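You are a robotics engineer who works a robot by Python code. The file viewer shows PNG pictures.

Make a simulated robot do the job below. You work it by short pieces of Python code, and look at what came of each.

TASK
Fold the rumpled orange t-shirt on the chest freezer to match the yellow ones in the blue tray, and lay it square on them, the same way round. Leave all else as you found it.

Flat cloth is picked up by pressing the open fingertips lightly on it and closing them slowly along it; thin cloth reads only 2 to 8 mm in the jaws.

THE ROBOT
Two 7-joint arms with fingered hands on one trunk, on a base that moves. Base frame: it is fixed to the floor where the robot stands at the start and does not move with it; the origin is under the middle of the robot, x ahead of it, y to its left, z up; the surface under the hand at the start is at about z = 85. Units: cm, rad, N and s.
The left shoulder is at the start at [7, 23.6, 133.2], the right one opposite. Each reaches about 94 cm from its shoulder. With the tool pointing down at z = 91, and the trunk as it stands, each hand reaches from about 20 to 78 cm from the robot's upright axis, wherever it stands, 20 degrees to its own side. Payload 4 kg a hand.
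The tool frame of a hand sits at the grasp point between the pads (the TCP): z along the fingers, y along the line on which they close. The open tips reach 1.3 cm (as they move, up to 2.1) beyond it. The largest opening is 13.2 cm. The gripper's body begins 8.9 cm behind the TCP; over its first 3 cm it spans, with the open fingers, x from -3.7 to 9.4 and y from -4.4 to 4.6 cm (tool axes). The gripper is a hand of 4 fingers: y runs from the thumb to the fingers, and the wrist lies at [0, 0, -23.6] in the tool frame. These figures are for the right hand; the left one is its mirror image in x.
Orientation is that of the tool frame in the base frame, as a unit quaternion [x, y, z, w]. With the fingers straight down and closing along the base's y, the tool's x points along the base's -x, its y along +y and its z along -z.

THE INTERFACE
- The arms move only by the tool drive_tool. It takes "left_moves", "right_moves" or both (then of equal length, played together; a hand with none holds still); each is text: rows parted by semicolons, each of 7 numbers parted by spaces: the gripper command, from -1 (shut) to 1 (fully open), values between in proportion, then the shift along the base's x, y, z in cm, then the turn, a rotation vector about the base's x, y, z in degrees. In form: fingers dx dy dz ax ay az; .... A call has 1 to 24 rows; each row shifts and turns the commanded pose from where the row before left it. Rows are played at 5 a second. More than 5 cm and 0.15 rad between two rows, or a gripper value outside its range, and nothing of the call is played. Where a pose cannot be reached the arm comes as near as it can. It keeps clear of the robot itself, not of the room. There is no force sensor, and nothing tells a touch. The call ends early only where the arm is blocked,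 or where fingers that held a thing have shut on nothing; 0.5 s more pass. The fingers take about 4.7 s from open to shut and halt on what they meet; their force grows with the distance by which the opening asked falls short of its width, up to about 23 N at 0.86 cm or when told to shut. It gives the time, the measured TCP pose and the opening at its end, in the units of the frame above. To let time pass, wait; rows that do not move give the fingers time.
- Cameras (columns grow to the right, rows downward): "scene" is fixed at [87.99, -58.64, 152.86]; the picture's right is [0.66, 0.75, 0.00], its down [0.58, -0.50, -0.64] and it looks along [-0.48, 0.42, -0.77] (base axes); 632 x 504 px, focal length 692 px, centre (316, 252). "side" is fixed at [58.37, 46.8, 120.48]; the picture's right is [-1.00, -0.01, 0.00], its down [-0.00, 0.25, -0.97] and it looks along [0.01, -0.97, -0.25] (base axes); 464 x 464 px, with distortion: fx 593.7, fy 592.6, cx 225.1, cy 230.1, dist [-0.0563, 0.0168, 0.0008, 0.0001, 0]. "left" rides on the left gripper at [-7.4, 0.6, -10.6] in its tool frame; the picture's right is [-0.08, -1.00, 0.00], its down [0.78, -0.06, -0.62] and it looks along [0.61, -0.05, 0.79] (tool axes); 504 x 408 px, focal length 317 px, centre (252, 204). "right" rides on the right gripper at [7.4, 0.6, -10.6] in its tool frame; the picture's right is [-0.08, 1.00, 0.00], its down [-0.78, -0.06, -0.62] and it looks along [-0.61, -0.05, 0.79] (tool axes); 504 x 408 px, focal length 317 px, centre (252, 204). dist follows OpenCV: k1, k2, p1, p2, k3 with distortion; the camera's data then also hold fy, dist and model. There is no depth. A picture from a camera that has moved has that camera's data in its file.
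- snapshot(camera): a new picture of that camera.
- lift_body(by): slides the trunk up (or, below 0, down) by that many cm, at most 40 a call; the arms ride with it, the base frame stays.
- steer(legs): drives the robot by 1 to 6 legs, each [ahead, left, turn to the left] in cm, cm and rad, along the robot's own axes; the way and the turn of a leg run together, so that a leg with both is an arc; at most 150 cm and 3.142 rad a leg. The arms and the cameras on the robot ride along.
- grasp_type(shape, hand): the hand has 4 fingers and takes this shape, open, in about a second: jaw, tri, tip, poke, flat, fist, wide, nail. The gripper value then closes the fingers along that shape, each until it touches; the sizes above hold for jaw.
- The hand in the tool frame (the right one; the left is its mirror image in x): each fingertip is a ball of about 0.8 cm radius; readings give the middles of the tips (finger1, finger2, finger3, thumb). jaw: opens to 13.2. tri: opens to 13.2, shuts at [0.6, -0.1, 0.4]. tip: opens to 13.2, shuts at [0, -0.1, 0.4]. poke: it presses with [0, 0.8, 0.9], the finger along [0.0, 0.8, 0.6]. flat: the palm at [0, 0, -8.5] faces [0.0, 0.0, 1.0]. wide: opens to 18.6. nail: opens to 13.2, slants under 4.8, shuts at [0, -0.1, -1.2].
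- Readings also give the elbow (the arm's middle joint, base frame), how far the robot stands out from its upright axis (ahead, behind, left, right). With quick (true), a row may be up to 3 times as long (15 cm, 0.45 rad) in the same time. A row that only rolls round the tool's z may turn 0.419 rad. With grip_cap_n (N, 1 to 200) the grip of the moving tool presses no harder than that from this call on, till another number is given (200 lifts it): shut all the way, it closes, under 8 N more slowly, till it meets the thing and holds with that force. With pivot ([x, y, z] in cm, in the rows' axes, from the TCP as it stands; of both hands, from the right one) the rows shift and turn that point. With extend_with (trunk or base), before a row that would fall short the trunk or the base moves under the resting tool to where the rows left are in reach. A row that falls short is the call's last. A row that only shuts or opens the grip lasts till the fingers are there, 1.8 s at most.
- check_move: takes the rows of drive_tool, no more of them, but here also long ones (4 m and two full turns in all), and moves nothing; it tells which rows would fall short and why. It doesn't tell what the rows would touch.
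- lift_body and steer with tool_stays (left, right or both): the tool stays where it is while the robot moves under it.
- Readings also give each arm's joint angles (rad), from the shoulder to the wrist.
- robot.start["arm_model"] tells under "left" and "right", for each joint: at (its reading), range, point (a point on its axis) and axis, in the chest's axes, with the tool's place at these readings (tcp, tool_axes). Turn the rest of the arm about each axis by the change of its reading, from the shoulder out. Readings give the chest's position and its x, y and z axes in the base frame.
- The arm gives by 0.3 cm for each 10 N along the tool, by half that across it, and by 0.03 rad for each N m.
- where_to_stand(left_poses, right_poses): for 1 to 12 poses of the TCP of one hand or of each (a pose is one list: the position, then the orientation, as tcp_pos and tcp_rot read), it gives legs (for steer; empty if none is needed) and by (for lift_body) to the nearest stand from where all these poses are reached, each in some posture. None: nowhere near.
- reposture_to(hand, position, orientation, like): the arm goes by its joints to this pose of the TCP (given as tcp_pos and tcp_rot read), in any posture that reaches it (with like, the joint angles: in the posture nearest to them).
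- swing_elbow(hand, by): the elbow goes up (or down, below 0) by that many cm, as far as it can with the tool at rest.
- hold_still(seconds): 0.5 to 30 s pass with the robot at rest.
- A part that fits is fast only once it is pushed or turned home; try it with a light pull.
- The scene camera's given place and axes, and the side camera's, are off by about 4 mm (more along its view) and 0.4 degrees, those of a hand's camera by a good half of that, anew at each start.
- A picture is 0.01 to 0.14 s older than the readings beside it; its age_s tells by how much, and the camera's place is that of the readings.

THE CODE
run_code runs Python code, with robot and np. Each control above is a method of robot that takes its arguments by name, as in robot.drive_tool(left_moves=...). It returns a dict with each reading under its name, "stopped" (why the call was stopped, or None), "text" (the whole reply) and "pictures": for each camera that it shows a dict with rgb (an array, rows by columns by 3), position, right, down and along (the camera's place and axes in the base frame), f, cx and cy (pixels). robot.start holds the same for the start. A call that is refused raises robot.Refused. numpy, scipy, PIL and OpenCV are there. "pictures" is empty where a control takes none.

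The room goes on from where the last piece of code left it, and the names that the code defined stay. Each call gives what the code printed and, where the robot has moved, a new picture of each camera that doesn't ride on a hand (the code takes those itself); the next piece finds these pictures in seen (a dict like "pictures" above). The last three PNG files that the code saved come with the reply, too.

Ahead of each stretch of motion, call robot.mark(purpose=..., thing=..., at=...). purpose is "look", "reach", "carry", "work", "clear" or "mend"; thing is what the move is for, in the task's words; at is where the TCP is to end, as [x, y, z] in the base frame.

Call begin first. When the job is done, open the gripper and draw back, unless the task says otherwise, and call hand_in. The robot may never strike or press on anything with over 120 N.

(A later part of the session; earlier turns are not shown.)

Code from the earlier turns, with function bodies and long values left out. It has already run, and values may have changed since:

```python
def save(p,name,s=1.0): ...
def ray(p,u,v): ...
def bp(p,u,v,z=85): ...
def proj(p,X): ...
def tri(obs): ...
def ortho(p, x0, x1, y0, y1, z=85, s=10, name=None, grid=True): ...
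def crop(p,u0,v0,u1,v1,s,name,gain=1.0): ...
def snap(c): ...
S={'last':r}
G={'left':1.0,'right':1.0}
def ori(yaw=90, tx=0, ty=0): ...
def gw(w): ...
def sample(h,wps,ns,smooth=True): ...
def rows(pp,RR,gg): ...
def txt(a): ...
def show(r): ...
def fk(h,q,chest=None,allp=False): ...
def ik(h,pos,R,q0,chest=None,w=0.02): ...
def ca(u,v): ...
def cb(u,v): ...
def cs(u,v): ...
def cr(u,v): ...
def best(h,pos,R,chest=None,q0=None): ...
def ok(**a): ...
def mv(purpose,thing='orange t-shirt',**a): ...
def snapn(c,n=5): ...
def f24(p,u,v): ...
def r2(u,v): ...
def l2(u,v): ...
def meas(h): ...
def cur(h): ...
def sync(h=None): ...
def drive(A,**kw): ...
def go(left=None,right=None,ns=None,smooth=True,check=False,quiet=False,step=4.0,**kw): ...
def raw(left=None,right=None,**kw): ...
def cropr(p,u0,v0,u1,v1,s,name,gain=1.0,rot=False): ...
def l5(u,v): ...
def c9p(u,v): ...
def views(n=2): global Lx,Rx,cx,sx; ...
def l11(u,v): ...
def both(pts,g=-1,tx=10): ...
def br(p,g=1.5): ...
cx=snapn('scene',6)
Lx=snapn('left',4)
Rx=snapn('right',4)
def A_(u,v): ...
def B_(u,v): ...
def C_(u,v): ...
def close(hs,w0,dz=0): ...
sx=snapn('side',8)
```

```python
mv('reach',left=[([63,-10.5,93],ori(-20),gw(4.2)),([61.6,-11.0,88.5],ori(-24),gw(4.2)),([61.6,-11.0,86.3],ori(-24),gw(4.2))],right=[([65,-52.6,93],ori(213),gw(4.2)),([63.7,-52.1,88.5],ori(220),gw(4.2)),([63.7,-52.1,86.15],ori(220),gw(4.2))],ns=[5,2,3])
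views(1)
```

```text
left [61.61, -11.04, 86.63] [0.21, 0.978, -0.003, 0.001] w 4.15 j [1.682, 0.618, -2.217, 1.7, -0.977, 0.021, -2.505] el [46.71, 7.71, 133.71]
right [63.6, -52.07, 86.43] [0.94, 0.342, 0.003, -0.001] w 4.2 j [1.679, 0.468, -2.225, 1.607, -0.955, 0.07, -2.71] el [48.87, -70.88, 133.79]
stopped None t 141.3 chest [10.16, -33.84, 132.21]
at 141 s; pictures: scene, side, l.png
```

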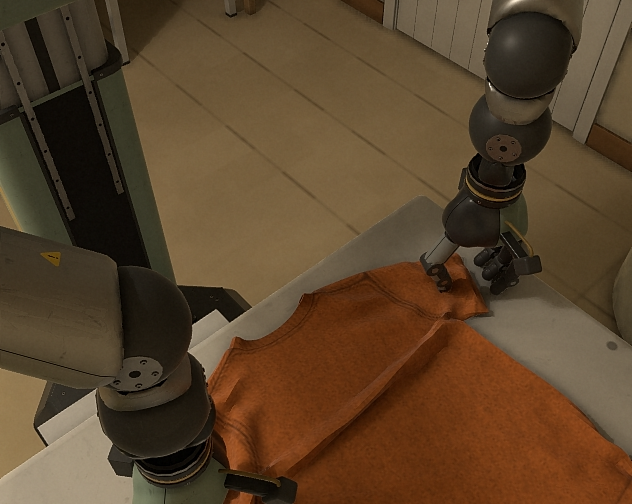

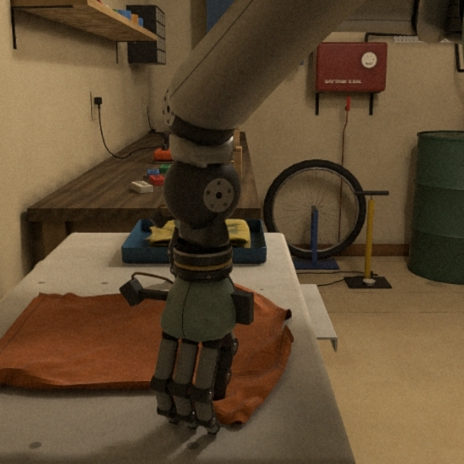

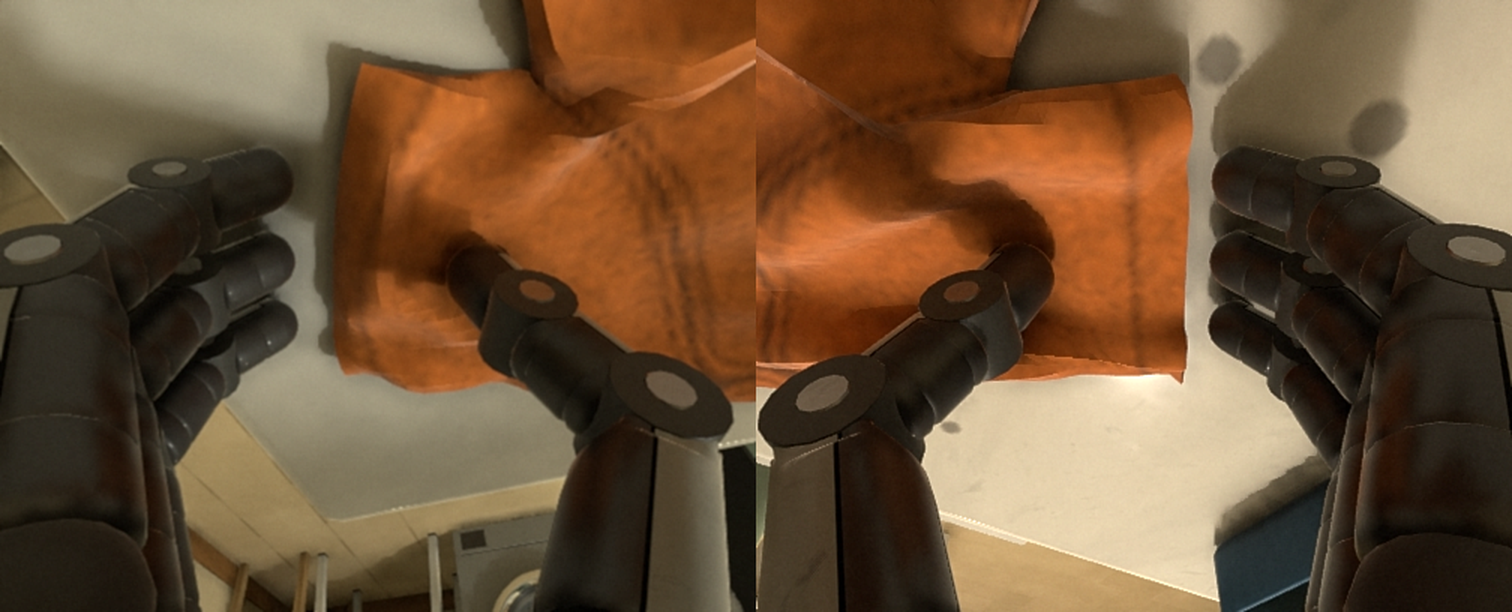

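```python
def close2(sh,w0):
    # sh: hand -> shift (dx,dy) spread over the closing
    ws=[w0-0.8,w0-1.6,w0-2.4]
    A={h:[[gw(w),d[0]/3,d[1]/3,0,0,0,0] for w in ws]+[[-1,0,0,0,0,0,0]]*2 for h,d in sh.items()}
    r=raw(**A)
    for h in sh: print(h,r[h+'_fingertips'])
    return r
close2({'left':(-0.2,-0.5),'right':(-0.5,0.6)},4.2)
views(1)
```

```text
left [61.38, -11.59, 86.46] [0.209, 0.978, 0.001, 0.001] w 0.89 j [1.679, 0.607, -2.213, 1.71, -0.983, 0.007, -2.484] el [47.01, 7.4, 133.6]
right [63.14, -51.49, 86.21] [0.94, 0.342, 0.003, 0.002] w 0.89 j [1.674, 0.459, -2.222, 1.627, -0.958, 0.051, -2.686] el [49.13, -70.69, 133.59]
stopped None t 143.3 chest [10.32, -33.86, 132.19]
left [[-2.32, 0.19, -0.02], [0.03, 1.42, 0.37], [2.26, 0.13, 0.07], [0.06, -0.24, -0.27]]
right [[2.41, 0.33, 0.04], [-0.04, 1.26, 0.36], [-2.33, 0.16, 0.17], [0.07, -0.42, -0.16]]
at 144 s; pictures: scene, side, l.png
```

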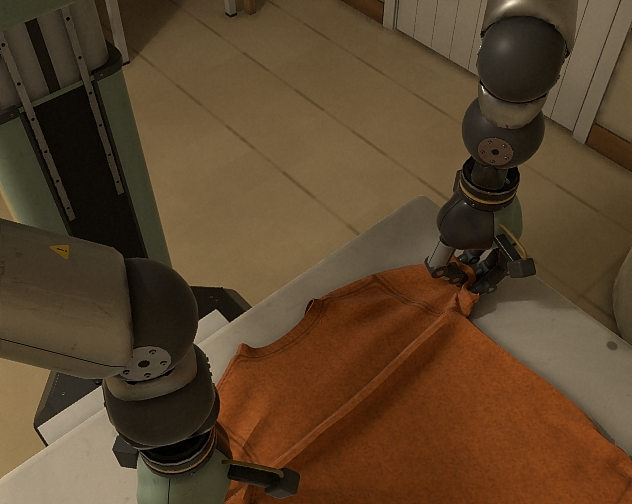

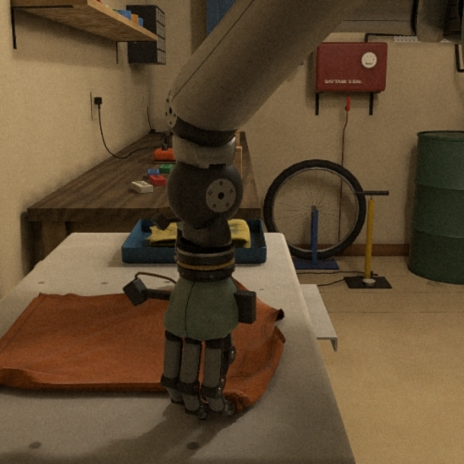

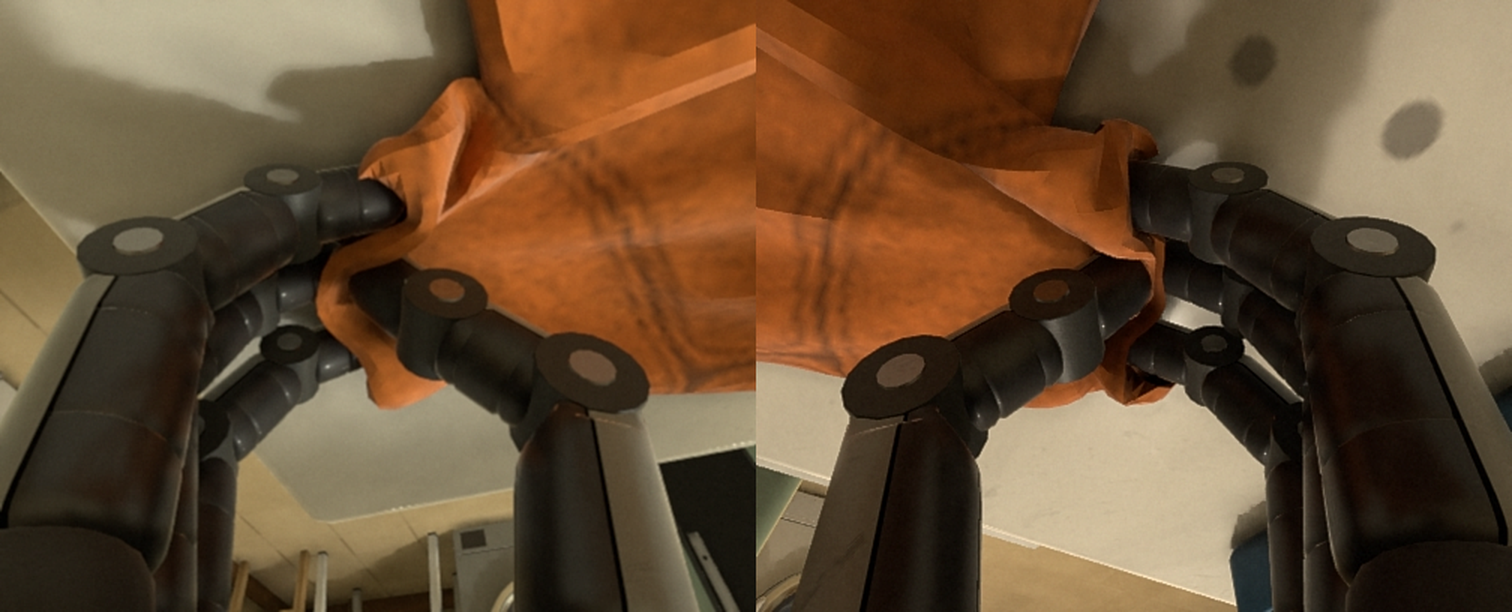

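```python
print(bp(cx,315,300,86),bp(cx,242,346,86))
mv('work',right=[([62.8,-50,89.5],ori(212),-1),([62.5,-45.5,93.3],ori(194),-1),([62.5,-39.5,94.2],ori(172),-1),([63,-34.3,92],ori(152),-1),([63.3,-32,88.8],ori(142),-1)],ns=[3,3,3,3,3])
views(2);crop(sx,0,240,340,440,4,'b.png',1.8);ortho(br(cx),42,92,-60,0,z=86,s=18,name='a.png')
```

```text
[ 51.39 -26.81  86.  ] [ 50.78 -37.23  86.  ]
left [61.38, -11.62, 86.56] [0.209, 0.978, 0.001, 0.001] w 0.38 j [1.695, 0.599, -2.234, 1.716, -0.969, 0.016, -2.473] el [47.09, 7.1, 134.01]
right [63.41, -31.99, 88.89] [0.946, -0.326, 0.0, 0.004] w 0.0 j [1.534, 0.038, -1.918, 1.306, -1.229, 0.051, -1.197] el [51.59, -55.88, 129.9]
stopped None t 148.0 chest [10.32, -33.81, 132.19]
at 148 s; pictures: scene, side, l.png, b.png, a.png
```

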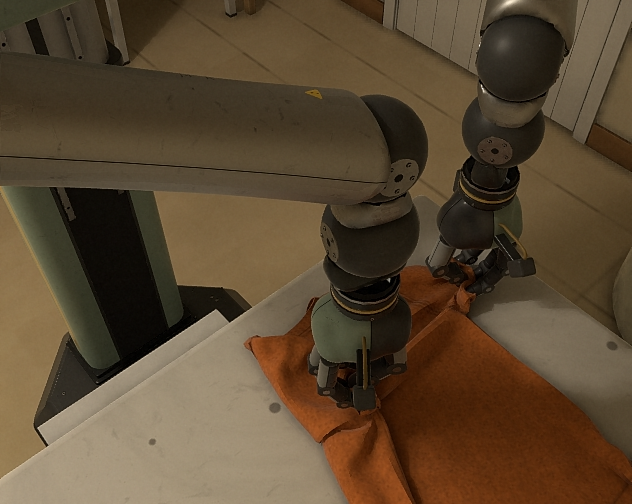

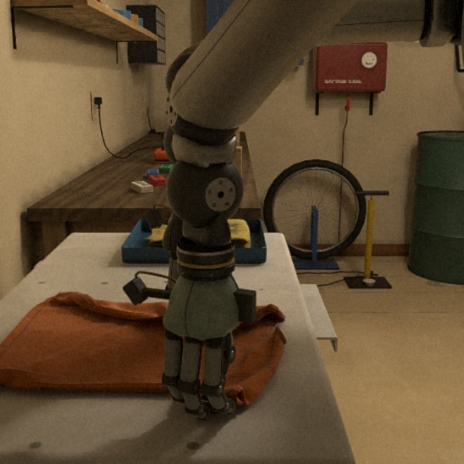

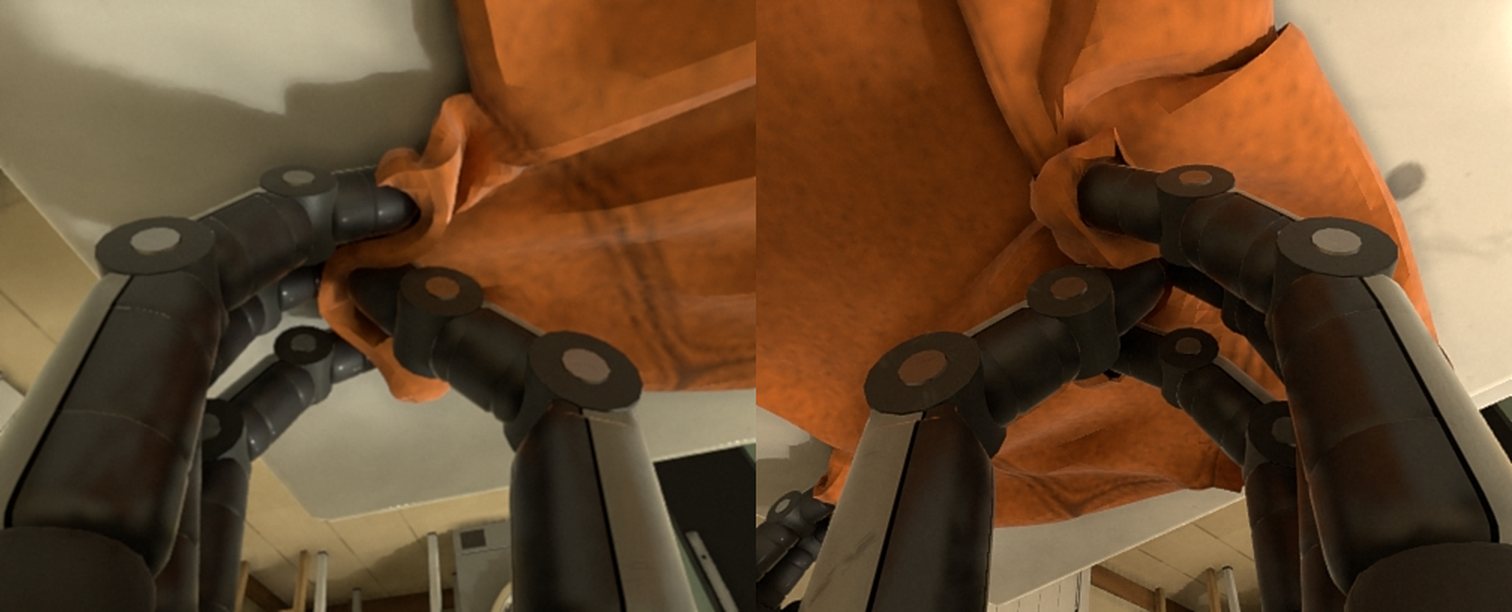

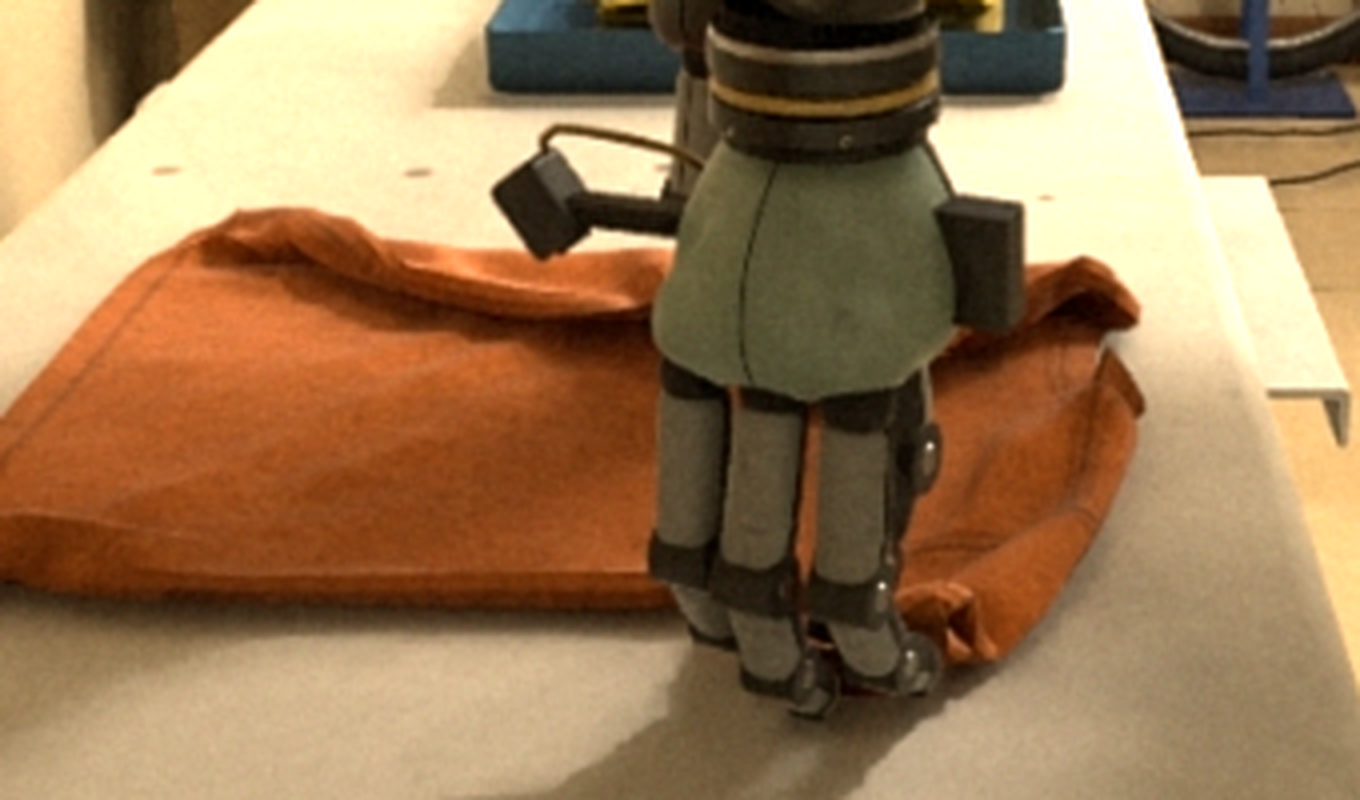

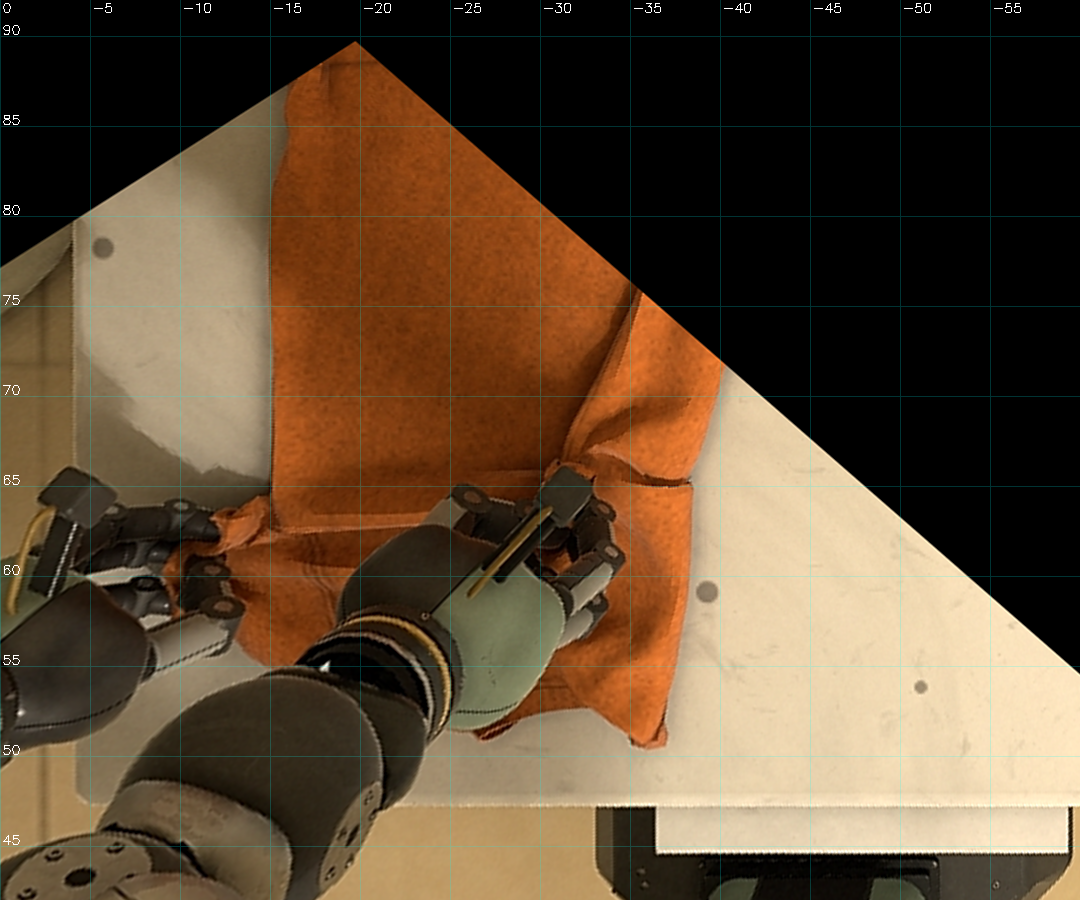

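```python
mv('mend',right=[([63,-35.5,92],ori(152),-1),([62.7,-40.5,92.6],ori(164),-1),([62.7,-44,90],ori(172),-1),([62.7,-41,91],ori(166),-1),([62.8,-38.4,90.3],ori(158),-1),([63,-36.9,88.7],ori(153),-1)],ns=[3,3,3,3,2,2])
views(2);crop(sx,0,240,340,440,4,'b.png',1.8);ortho(br(cx),42,92,-60,0,z=86,s=18,name='a.png')
```

```text
left [61.4, -11.61, 86.61] [0.209, 0.978, 0.001, 0.001] w 0.26 j [1.703, 0.602, -2.232, 1.721, -0.974, 0.019, -2.47] el [47.01, 7.2, 133.91]
right [63.01, -36.87, 88.71] [0.973, -0.231, 0.002, 0.002] w 0.0 j [1.574, 0.175, -1.962, 1.457, -1.185, 0.038, -1.386] el [51.49, -60.6, 130.79]
stopped None t 151.9 chest [10.29, -33.81, 131.82]
at 152 s; pictures: scene, side, l.png, b.png, a.png
```

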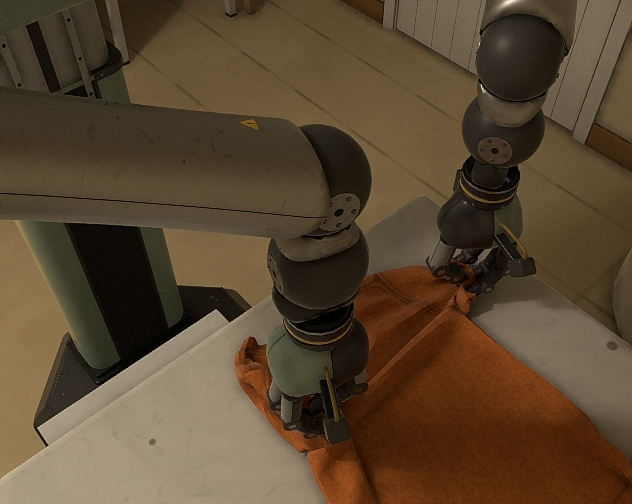

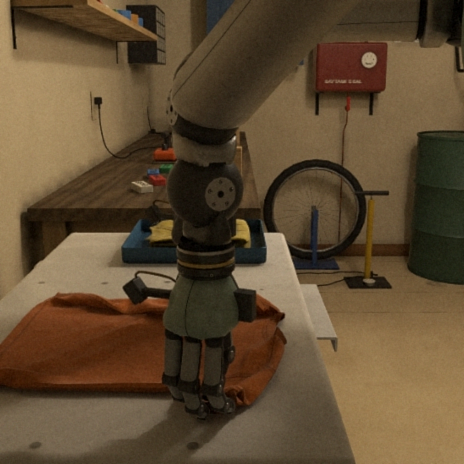

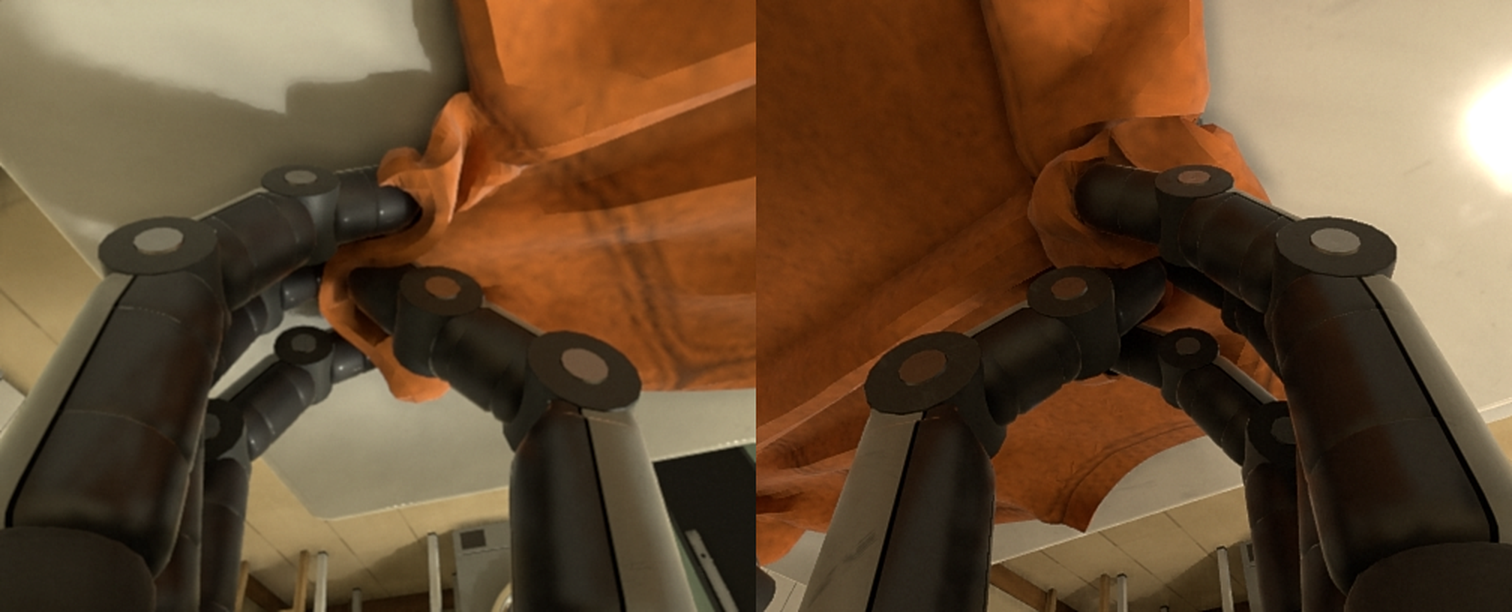

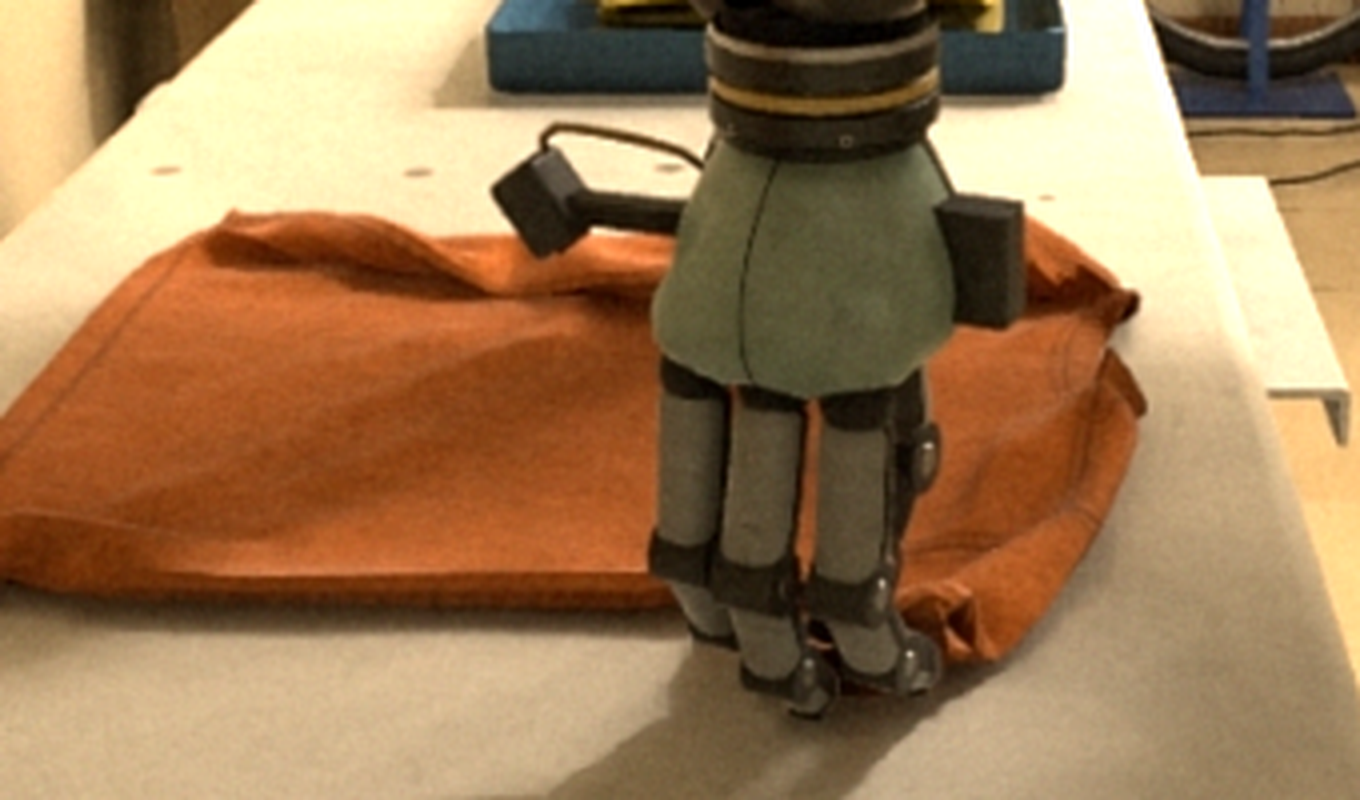

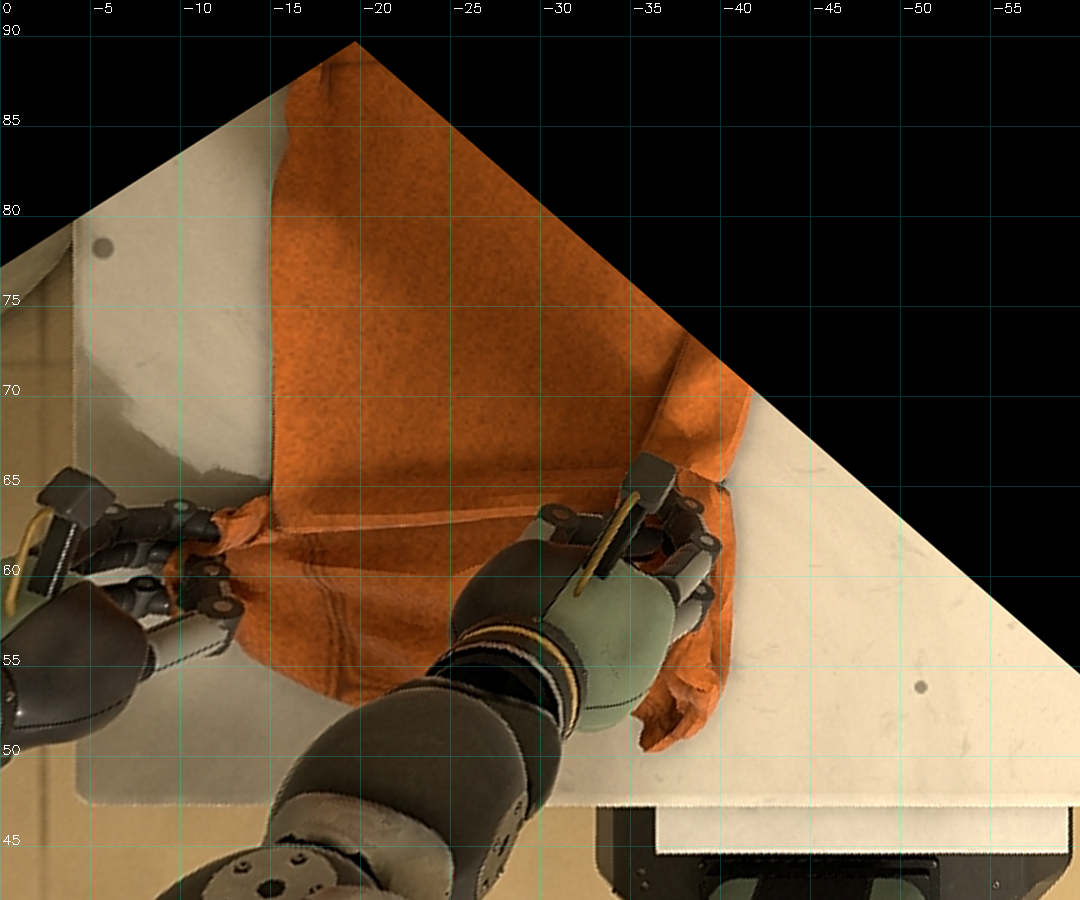

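```python
robot.mark(purpose="clear",thing="orange t-shirt",at=[66,-42,97])
r=raw(right=[[gw(3.2),0.2,0.4,0.2,0,0,0],[gw(3.2),0,0,0,0,0,0]])
mv('clear',right=[([63.3,-36.5,92.5],ori(153),gw(4.2)),([68,-42,98],ori(165),gw(4.2)),([76,-50,100],ori(180,0,-5),gw(4.2))],ns=[3,3,4])
views(3);crop(cx,210,240,530,504,4,'b.png',1.7);ortho(br(Rx,1.4),46,84,-52,-20,z=86,s=26,name='a.png')
```

```text
left [61.4, -11.61, 86.61] [0.209, 0.978, 0.001, 0.001] w 0.26 j [1.703, 0.602, -2.232, 1.721, -0.974, 0.019, -2.47] el [47.01, 7.2, 133.91]
right [63.26, -36.49, 88.92] [0.973, -0.23, 0.002, 0.002] w 3.09 j [1.576, 0.162, -1.958, 1.442, -1.189, 0.047, -1.389] el [51.61, -60.19, 130.91]
stopped None t 152.8 chest [10.3, -33.81, 131.82]
left [61.4, -11.62, 86.61] [0.209, 0.978, 0.002, 0.001] w 0.24 j [1.695, 0.599, -2.234, 1.716, -0.969, 0.016, -2.471] el [47.1, 7.22, 134.09]
right [75.98, -49.96, 99.95] [0.999, 0.002, 0.045, 0.002] w 4.15 j [1.847, 0.302, -2.155, 1.255, -1.115, 0.323, -2.171] el [50.01, -65.31, 139.8]
stopped None t 155.9 chest [10.32, -33.86, 132.21]
at 156 s; pictures: scene, side, l.png, b.png, a.png
```

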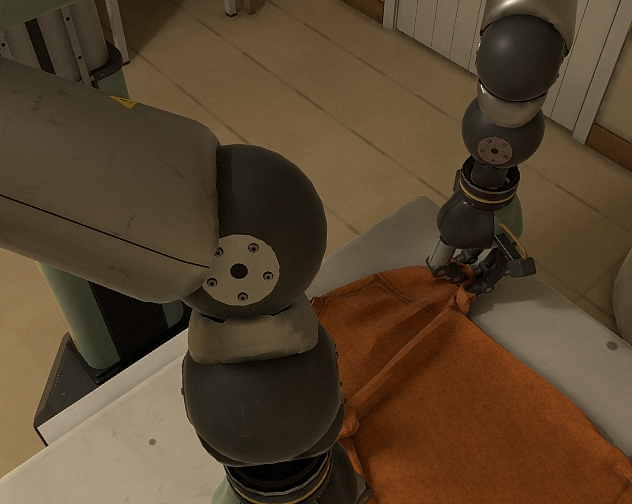

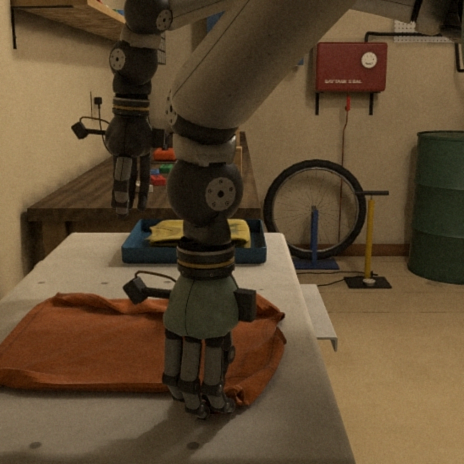

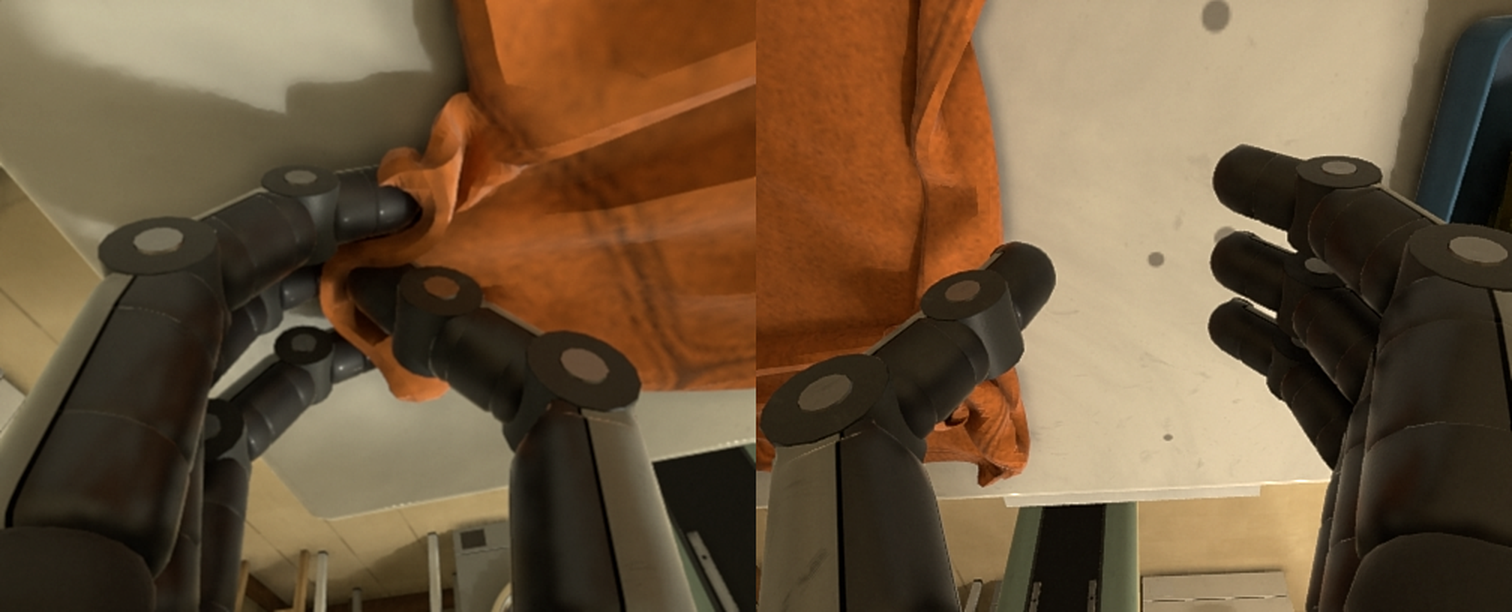

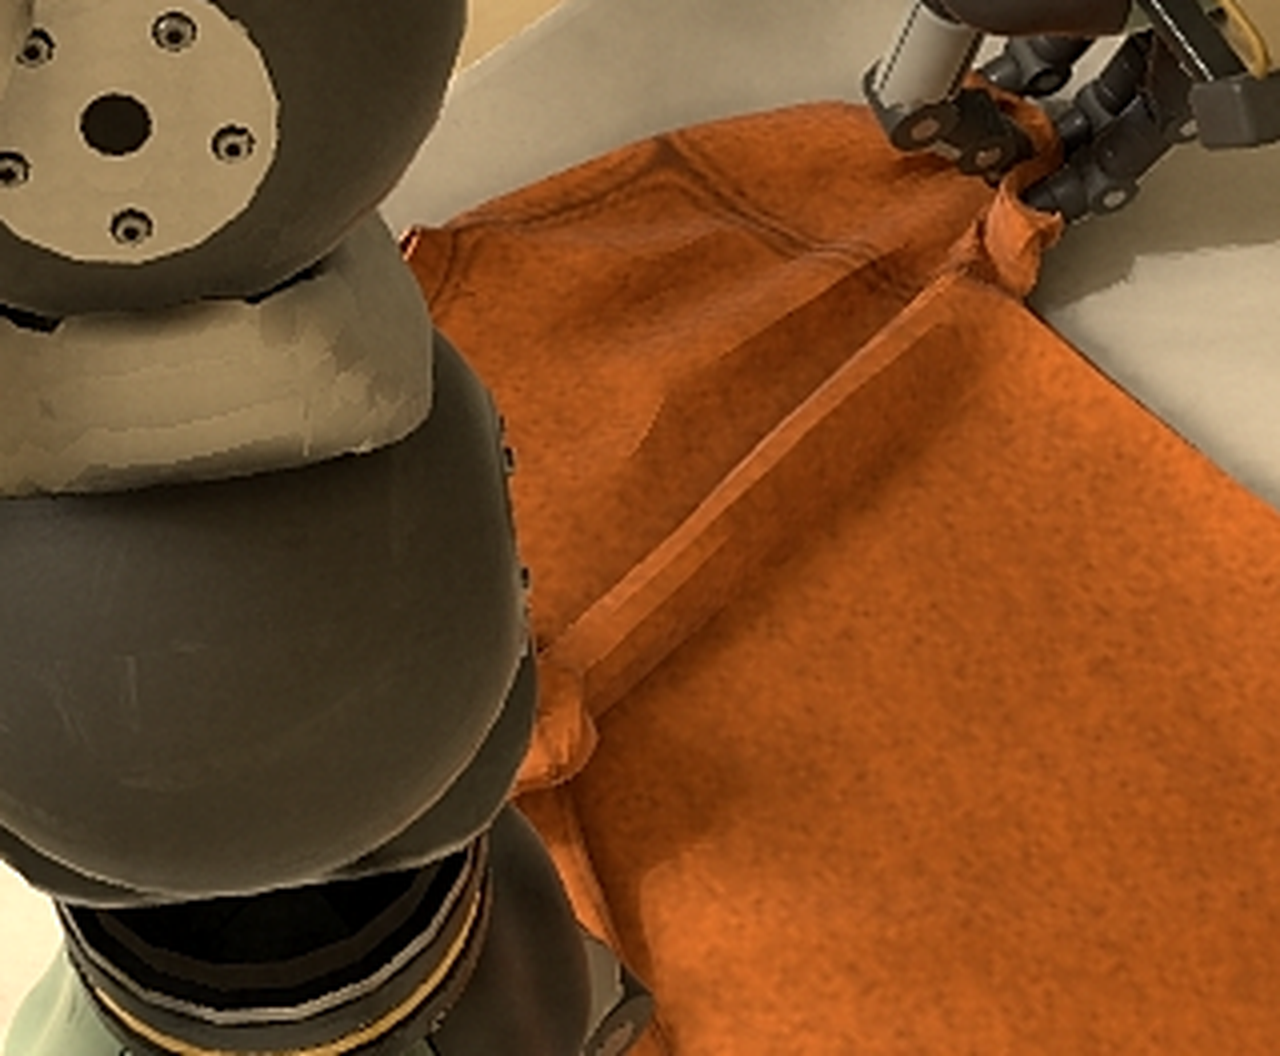

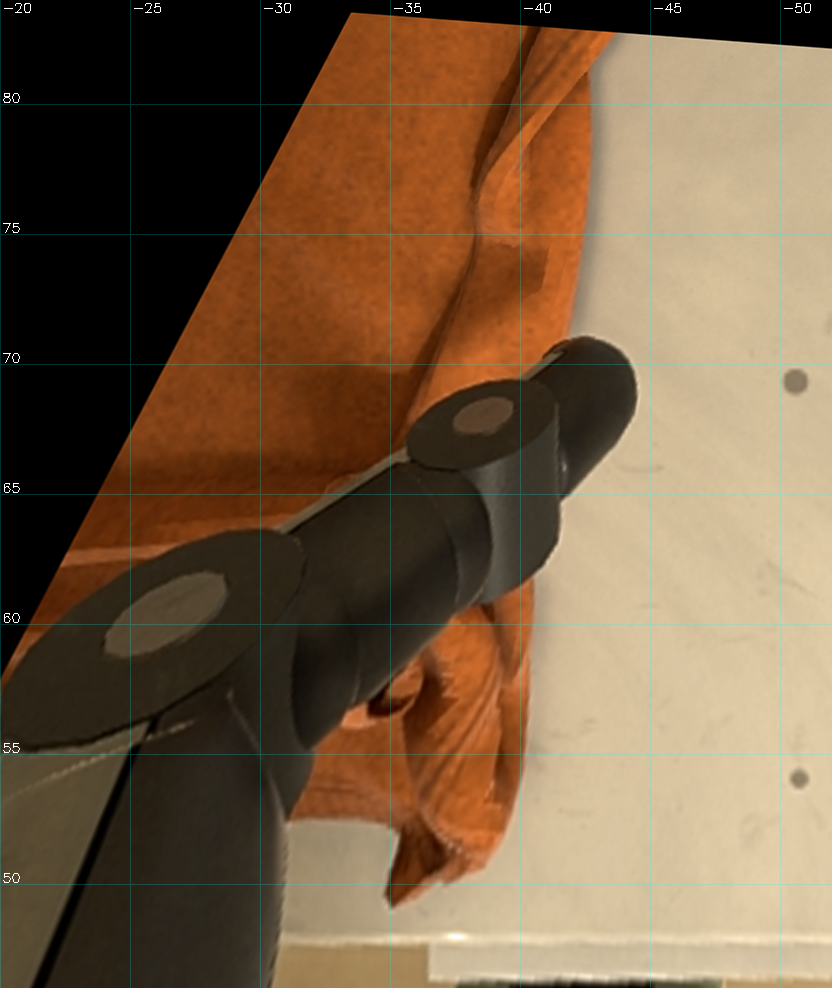

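```python
mv('mend',right=[([64,-38,97],ori(170),gw(7.5))],ns=[6])
views(3);save(br(Rx,1.4),'r.png',2.4);crop(cx,210,260,450,504,4,'b.png',1.7)
```

```text
left [61.4, -11.61, 86.61] [0.209, 0.978, 0.001, 0.001] w 0.24 j [1.695, 0.599, -2.234, 1.716, -0.969, 0.016, -2.473] el [47.12, 7.1, 134.0]
right [63.98, -37.9, 96.98] [0.996, -0.088, 0.001, 0.002] w 7.44 j [1.766, 0.204, -1.984, 1.543, -1.206, 0.197, -1.632] el [50.99, -61.71, 137.69]
stopped None t 157.9 chest [10.29, -33.82, 132.21]
at 158 s; pictures: scene, side, l.png, r.png, b.png
```

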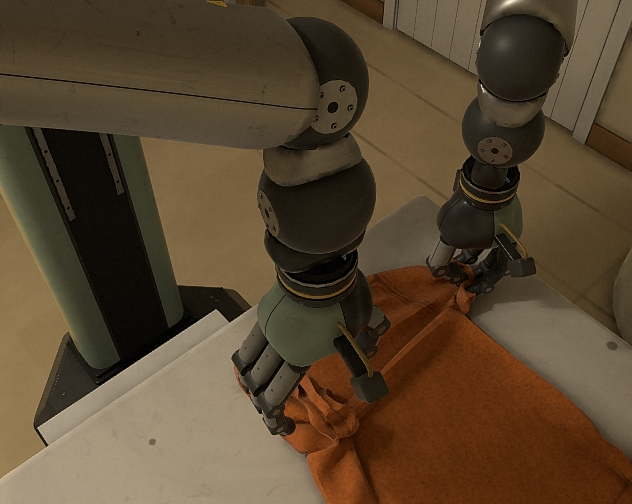

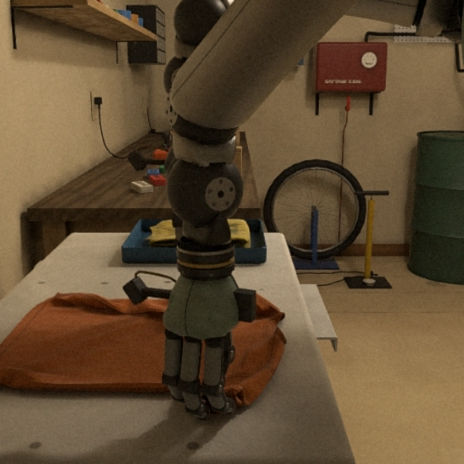

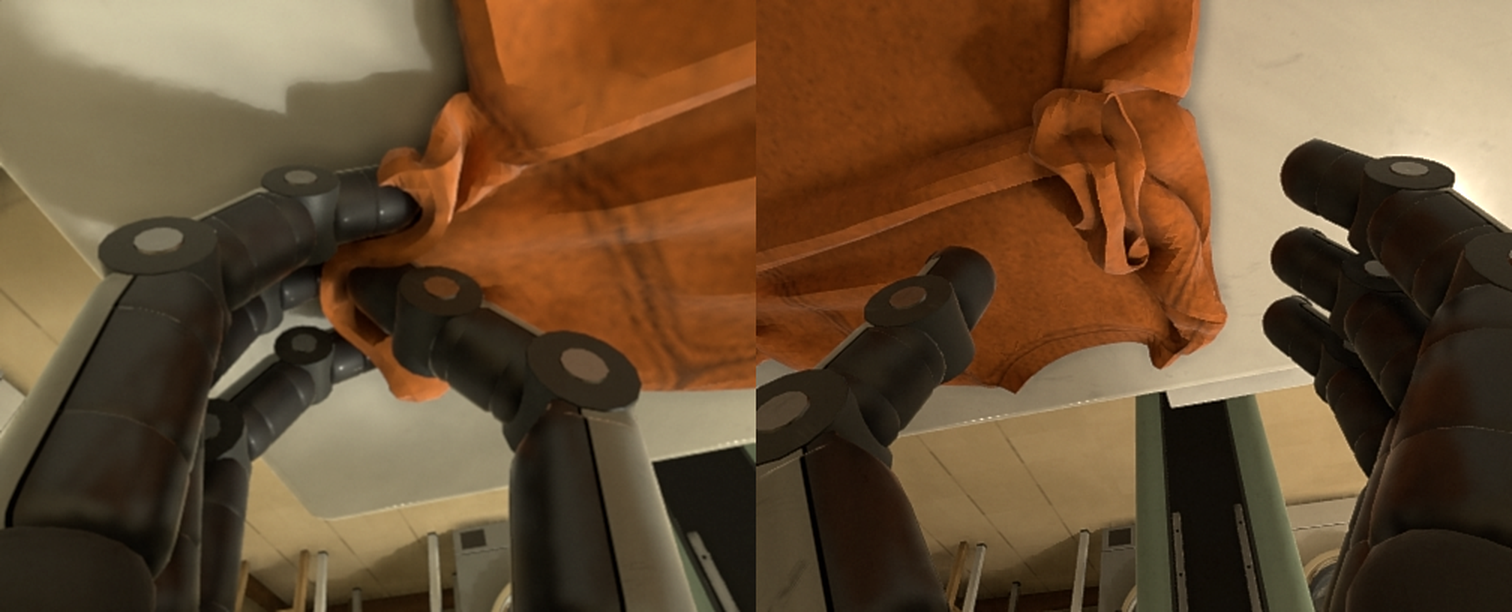

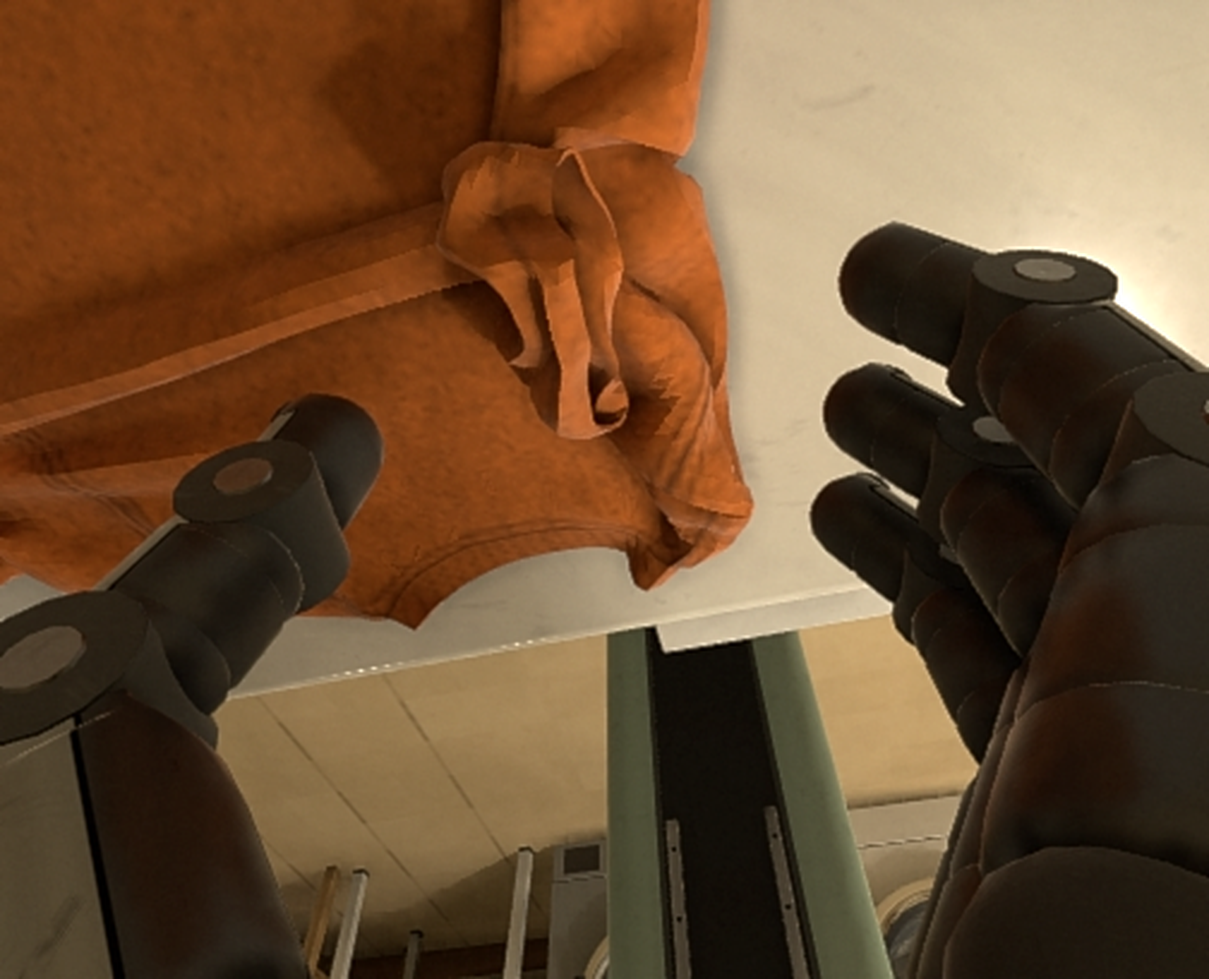

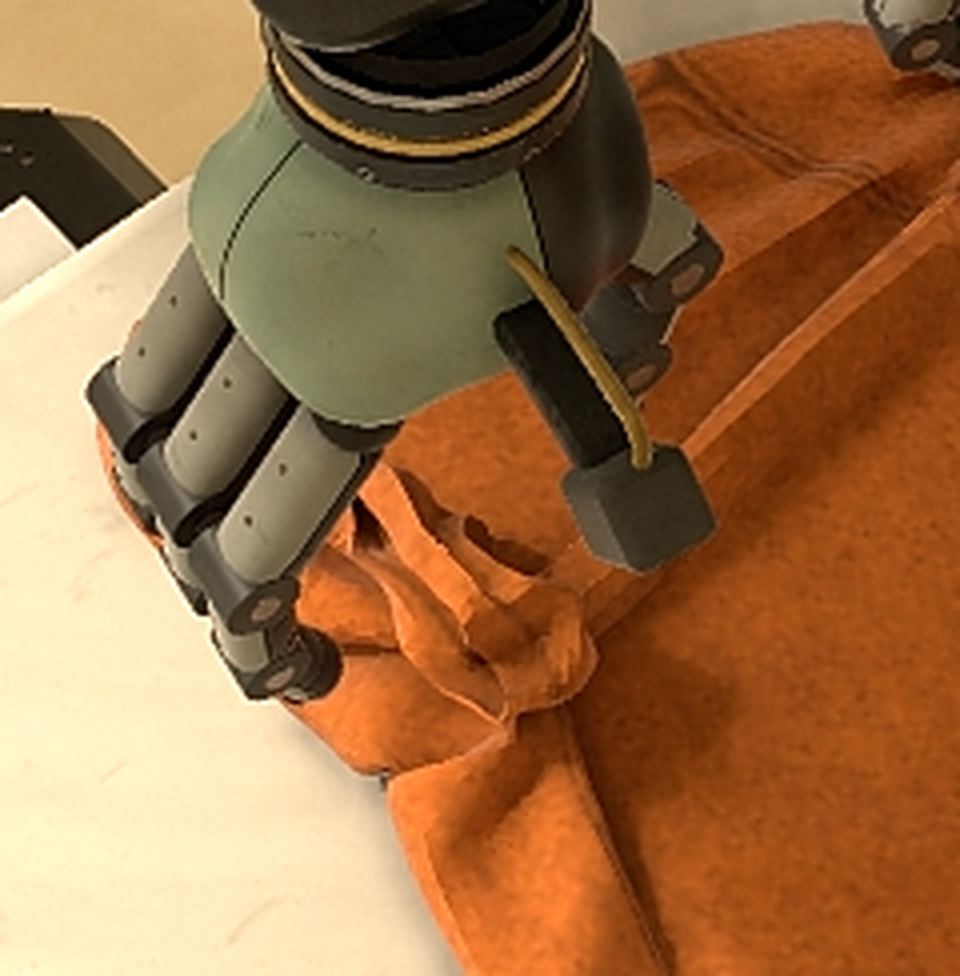

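```python
def cs4(u,v): return (cx,210+u/4-.5,260+v/4-.5)
print('cuff far',tri([f24(Rx,567,152),cs4(510,722)]))
print('cuff near',tri([f24(Rx,592,368),cs4(385,522)]),tri([f24(Rx,560,432),cs4(380,462)]))
print('inner',tri([f24(Rx,512,362),cs4(467,515)]))
print('tips',bp(Rx,415/2.4,625/2.4,85.7),bp(Rx,645/2.4,588/2.4,85.7),bp(Rx,752/2.4,510/2.4,85.7),bp(Rx,725/2.4,330/2.4,85.7))
RS=Rx
robot.mark(purpose="mend",thing="orange t-shirt",at=[59,-37,88])
r=robot.grasp_type(shape='tip',hand='right');S['last']=r;G['right']=1.0;show(r);print(r['right_fingertips'])
```

```text
cuff far (array([ 66.82, -37.55,  88.3 ]), [0.14, 0.14])
cuff near (array([ 61.43, -36.77,  89.57]), [0.18, 0.18]) (array([ 59.52, -35.35,  88.91]), [0.05, 0.05])
inner (array([ 62.49, -34.97,  89.75]), [0.08, 0.08])
tips [ 49.61 -25.87  85.7 ] [ 49.31 -35.75  85.7 ] [ 52.3  -40.49  85.7 ] [ 59.78 -40.66  85.7 ]
left [61.4, -11.61, 86.61] [0.209, 0.978, 0.001, 0.001] w 0.24 j [1.695, 0.599, -2.234, 1.716, -0.969, 0.016, -2.473] el [47.12, 7.1, 134.0]
right [63.99, -37.92, 96.98] [0.996, -0.088, 0.001, 0.002] w 13.14 j [1.766, 0.204, -1.984, 1.543, -1.206, 0.197, -1.632] el [50.99, -61.71, 137.69]
stopped None t 158.8 chest [10.29, -33.82, 132.21]
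[[2.37, 9.74, -0.79], [-0.03, 7.35, 0.52], [-2.35, 9.7, -0.84], [-0.04, -7.26, 0.51]]
at 159 s; pictures: scene, side
```

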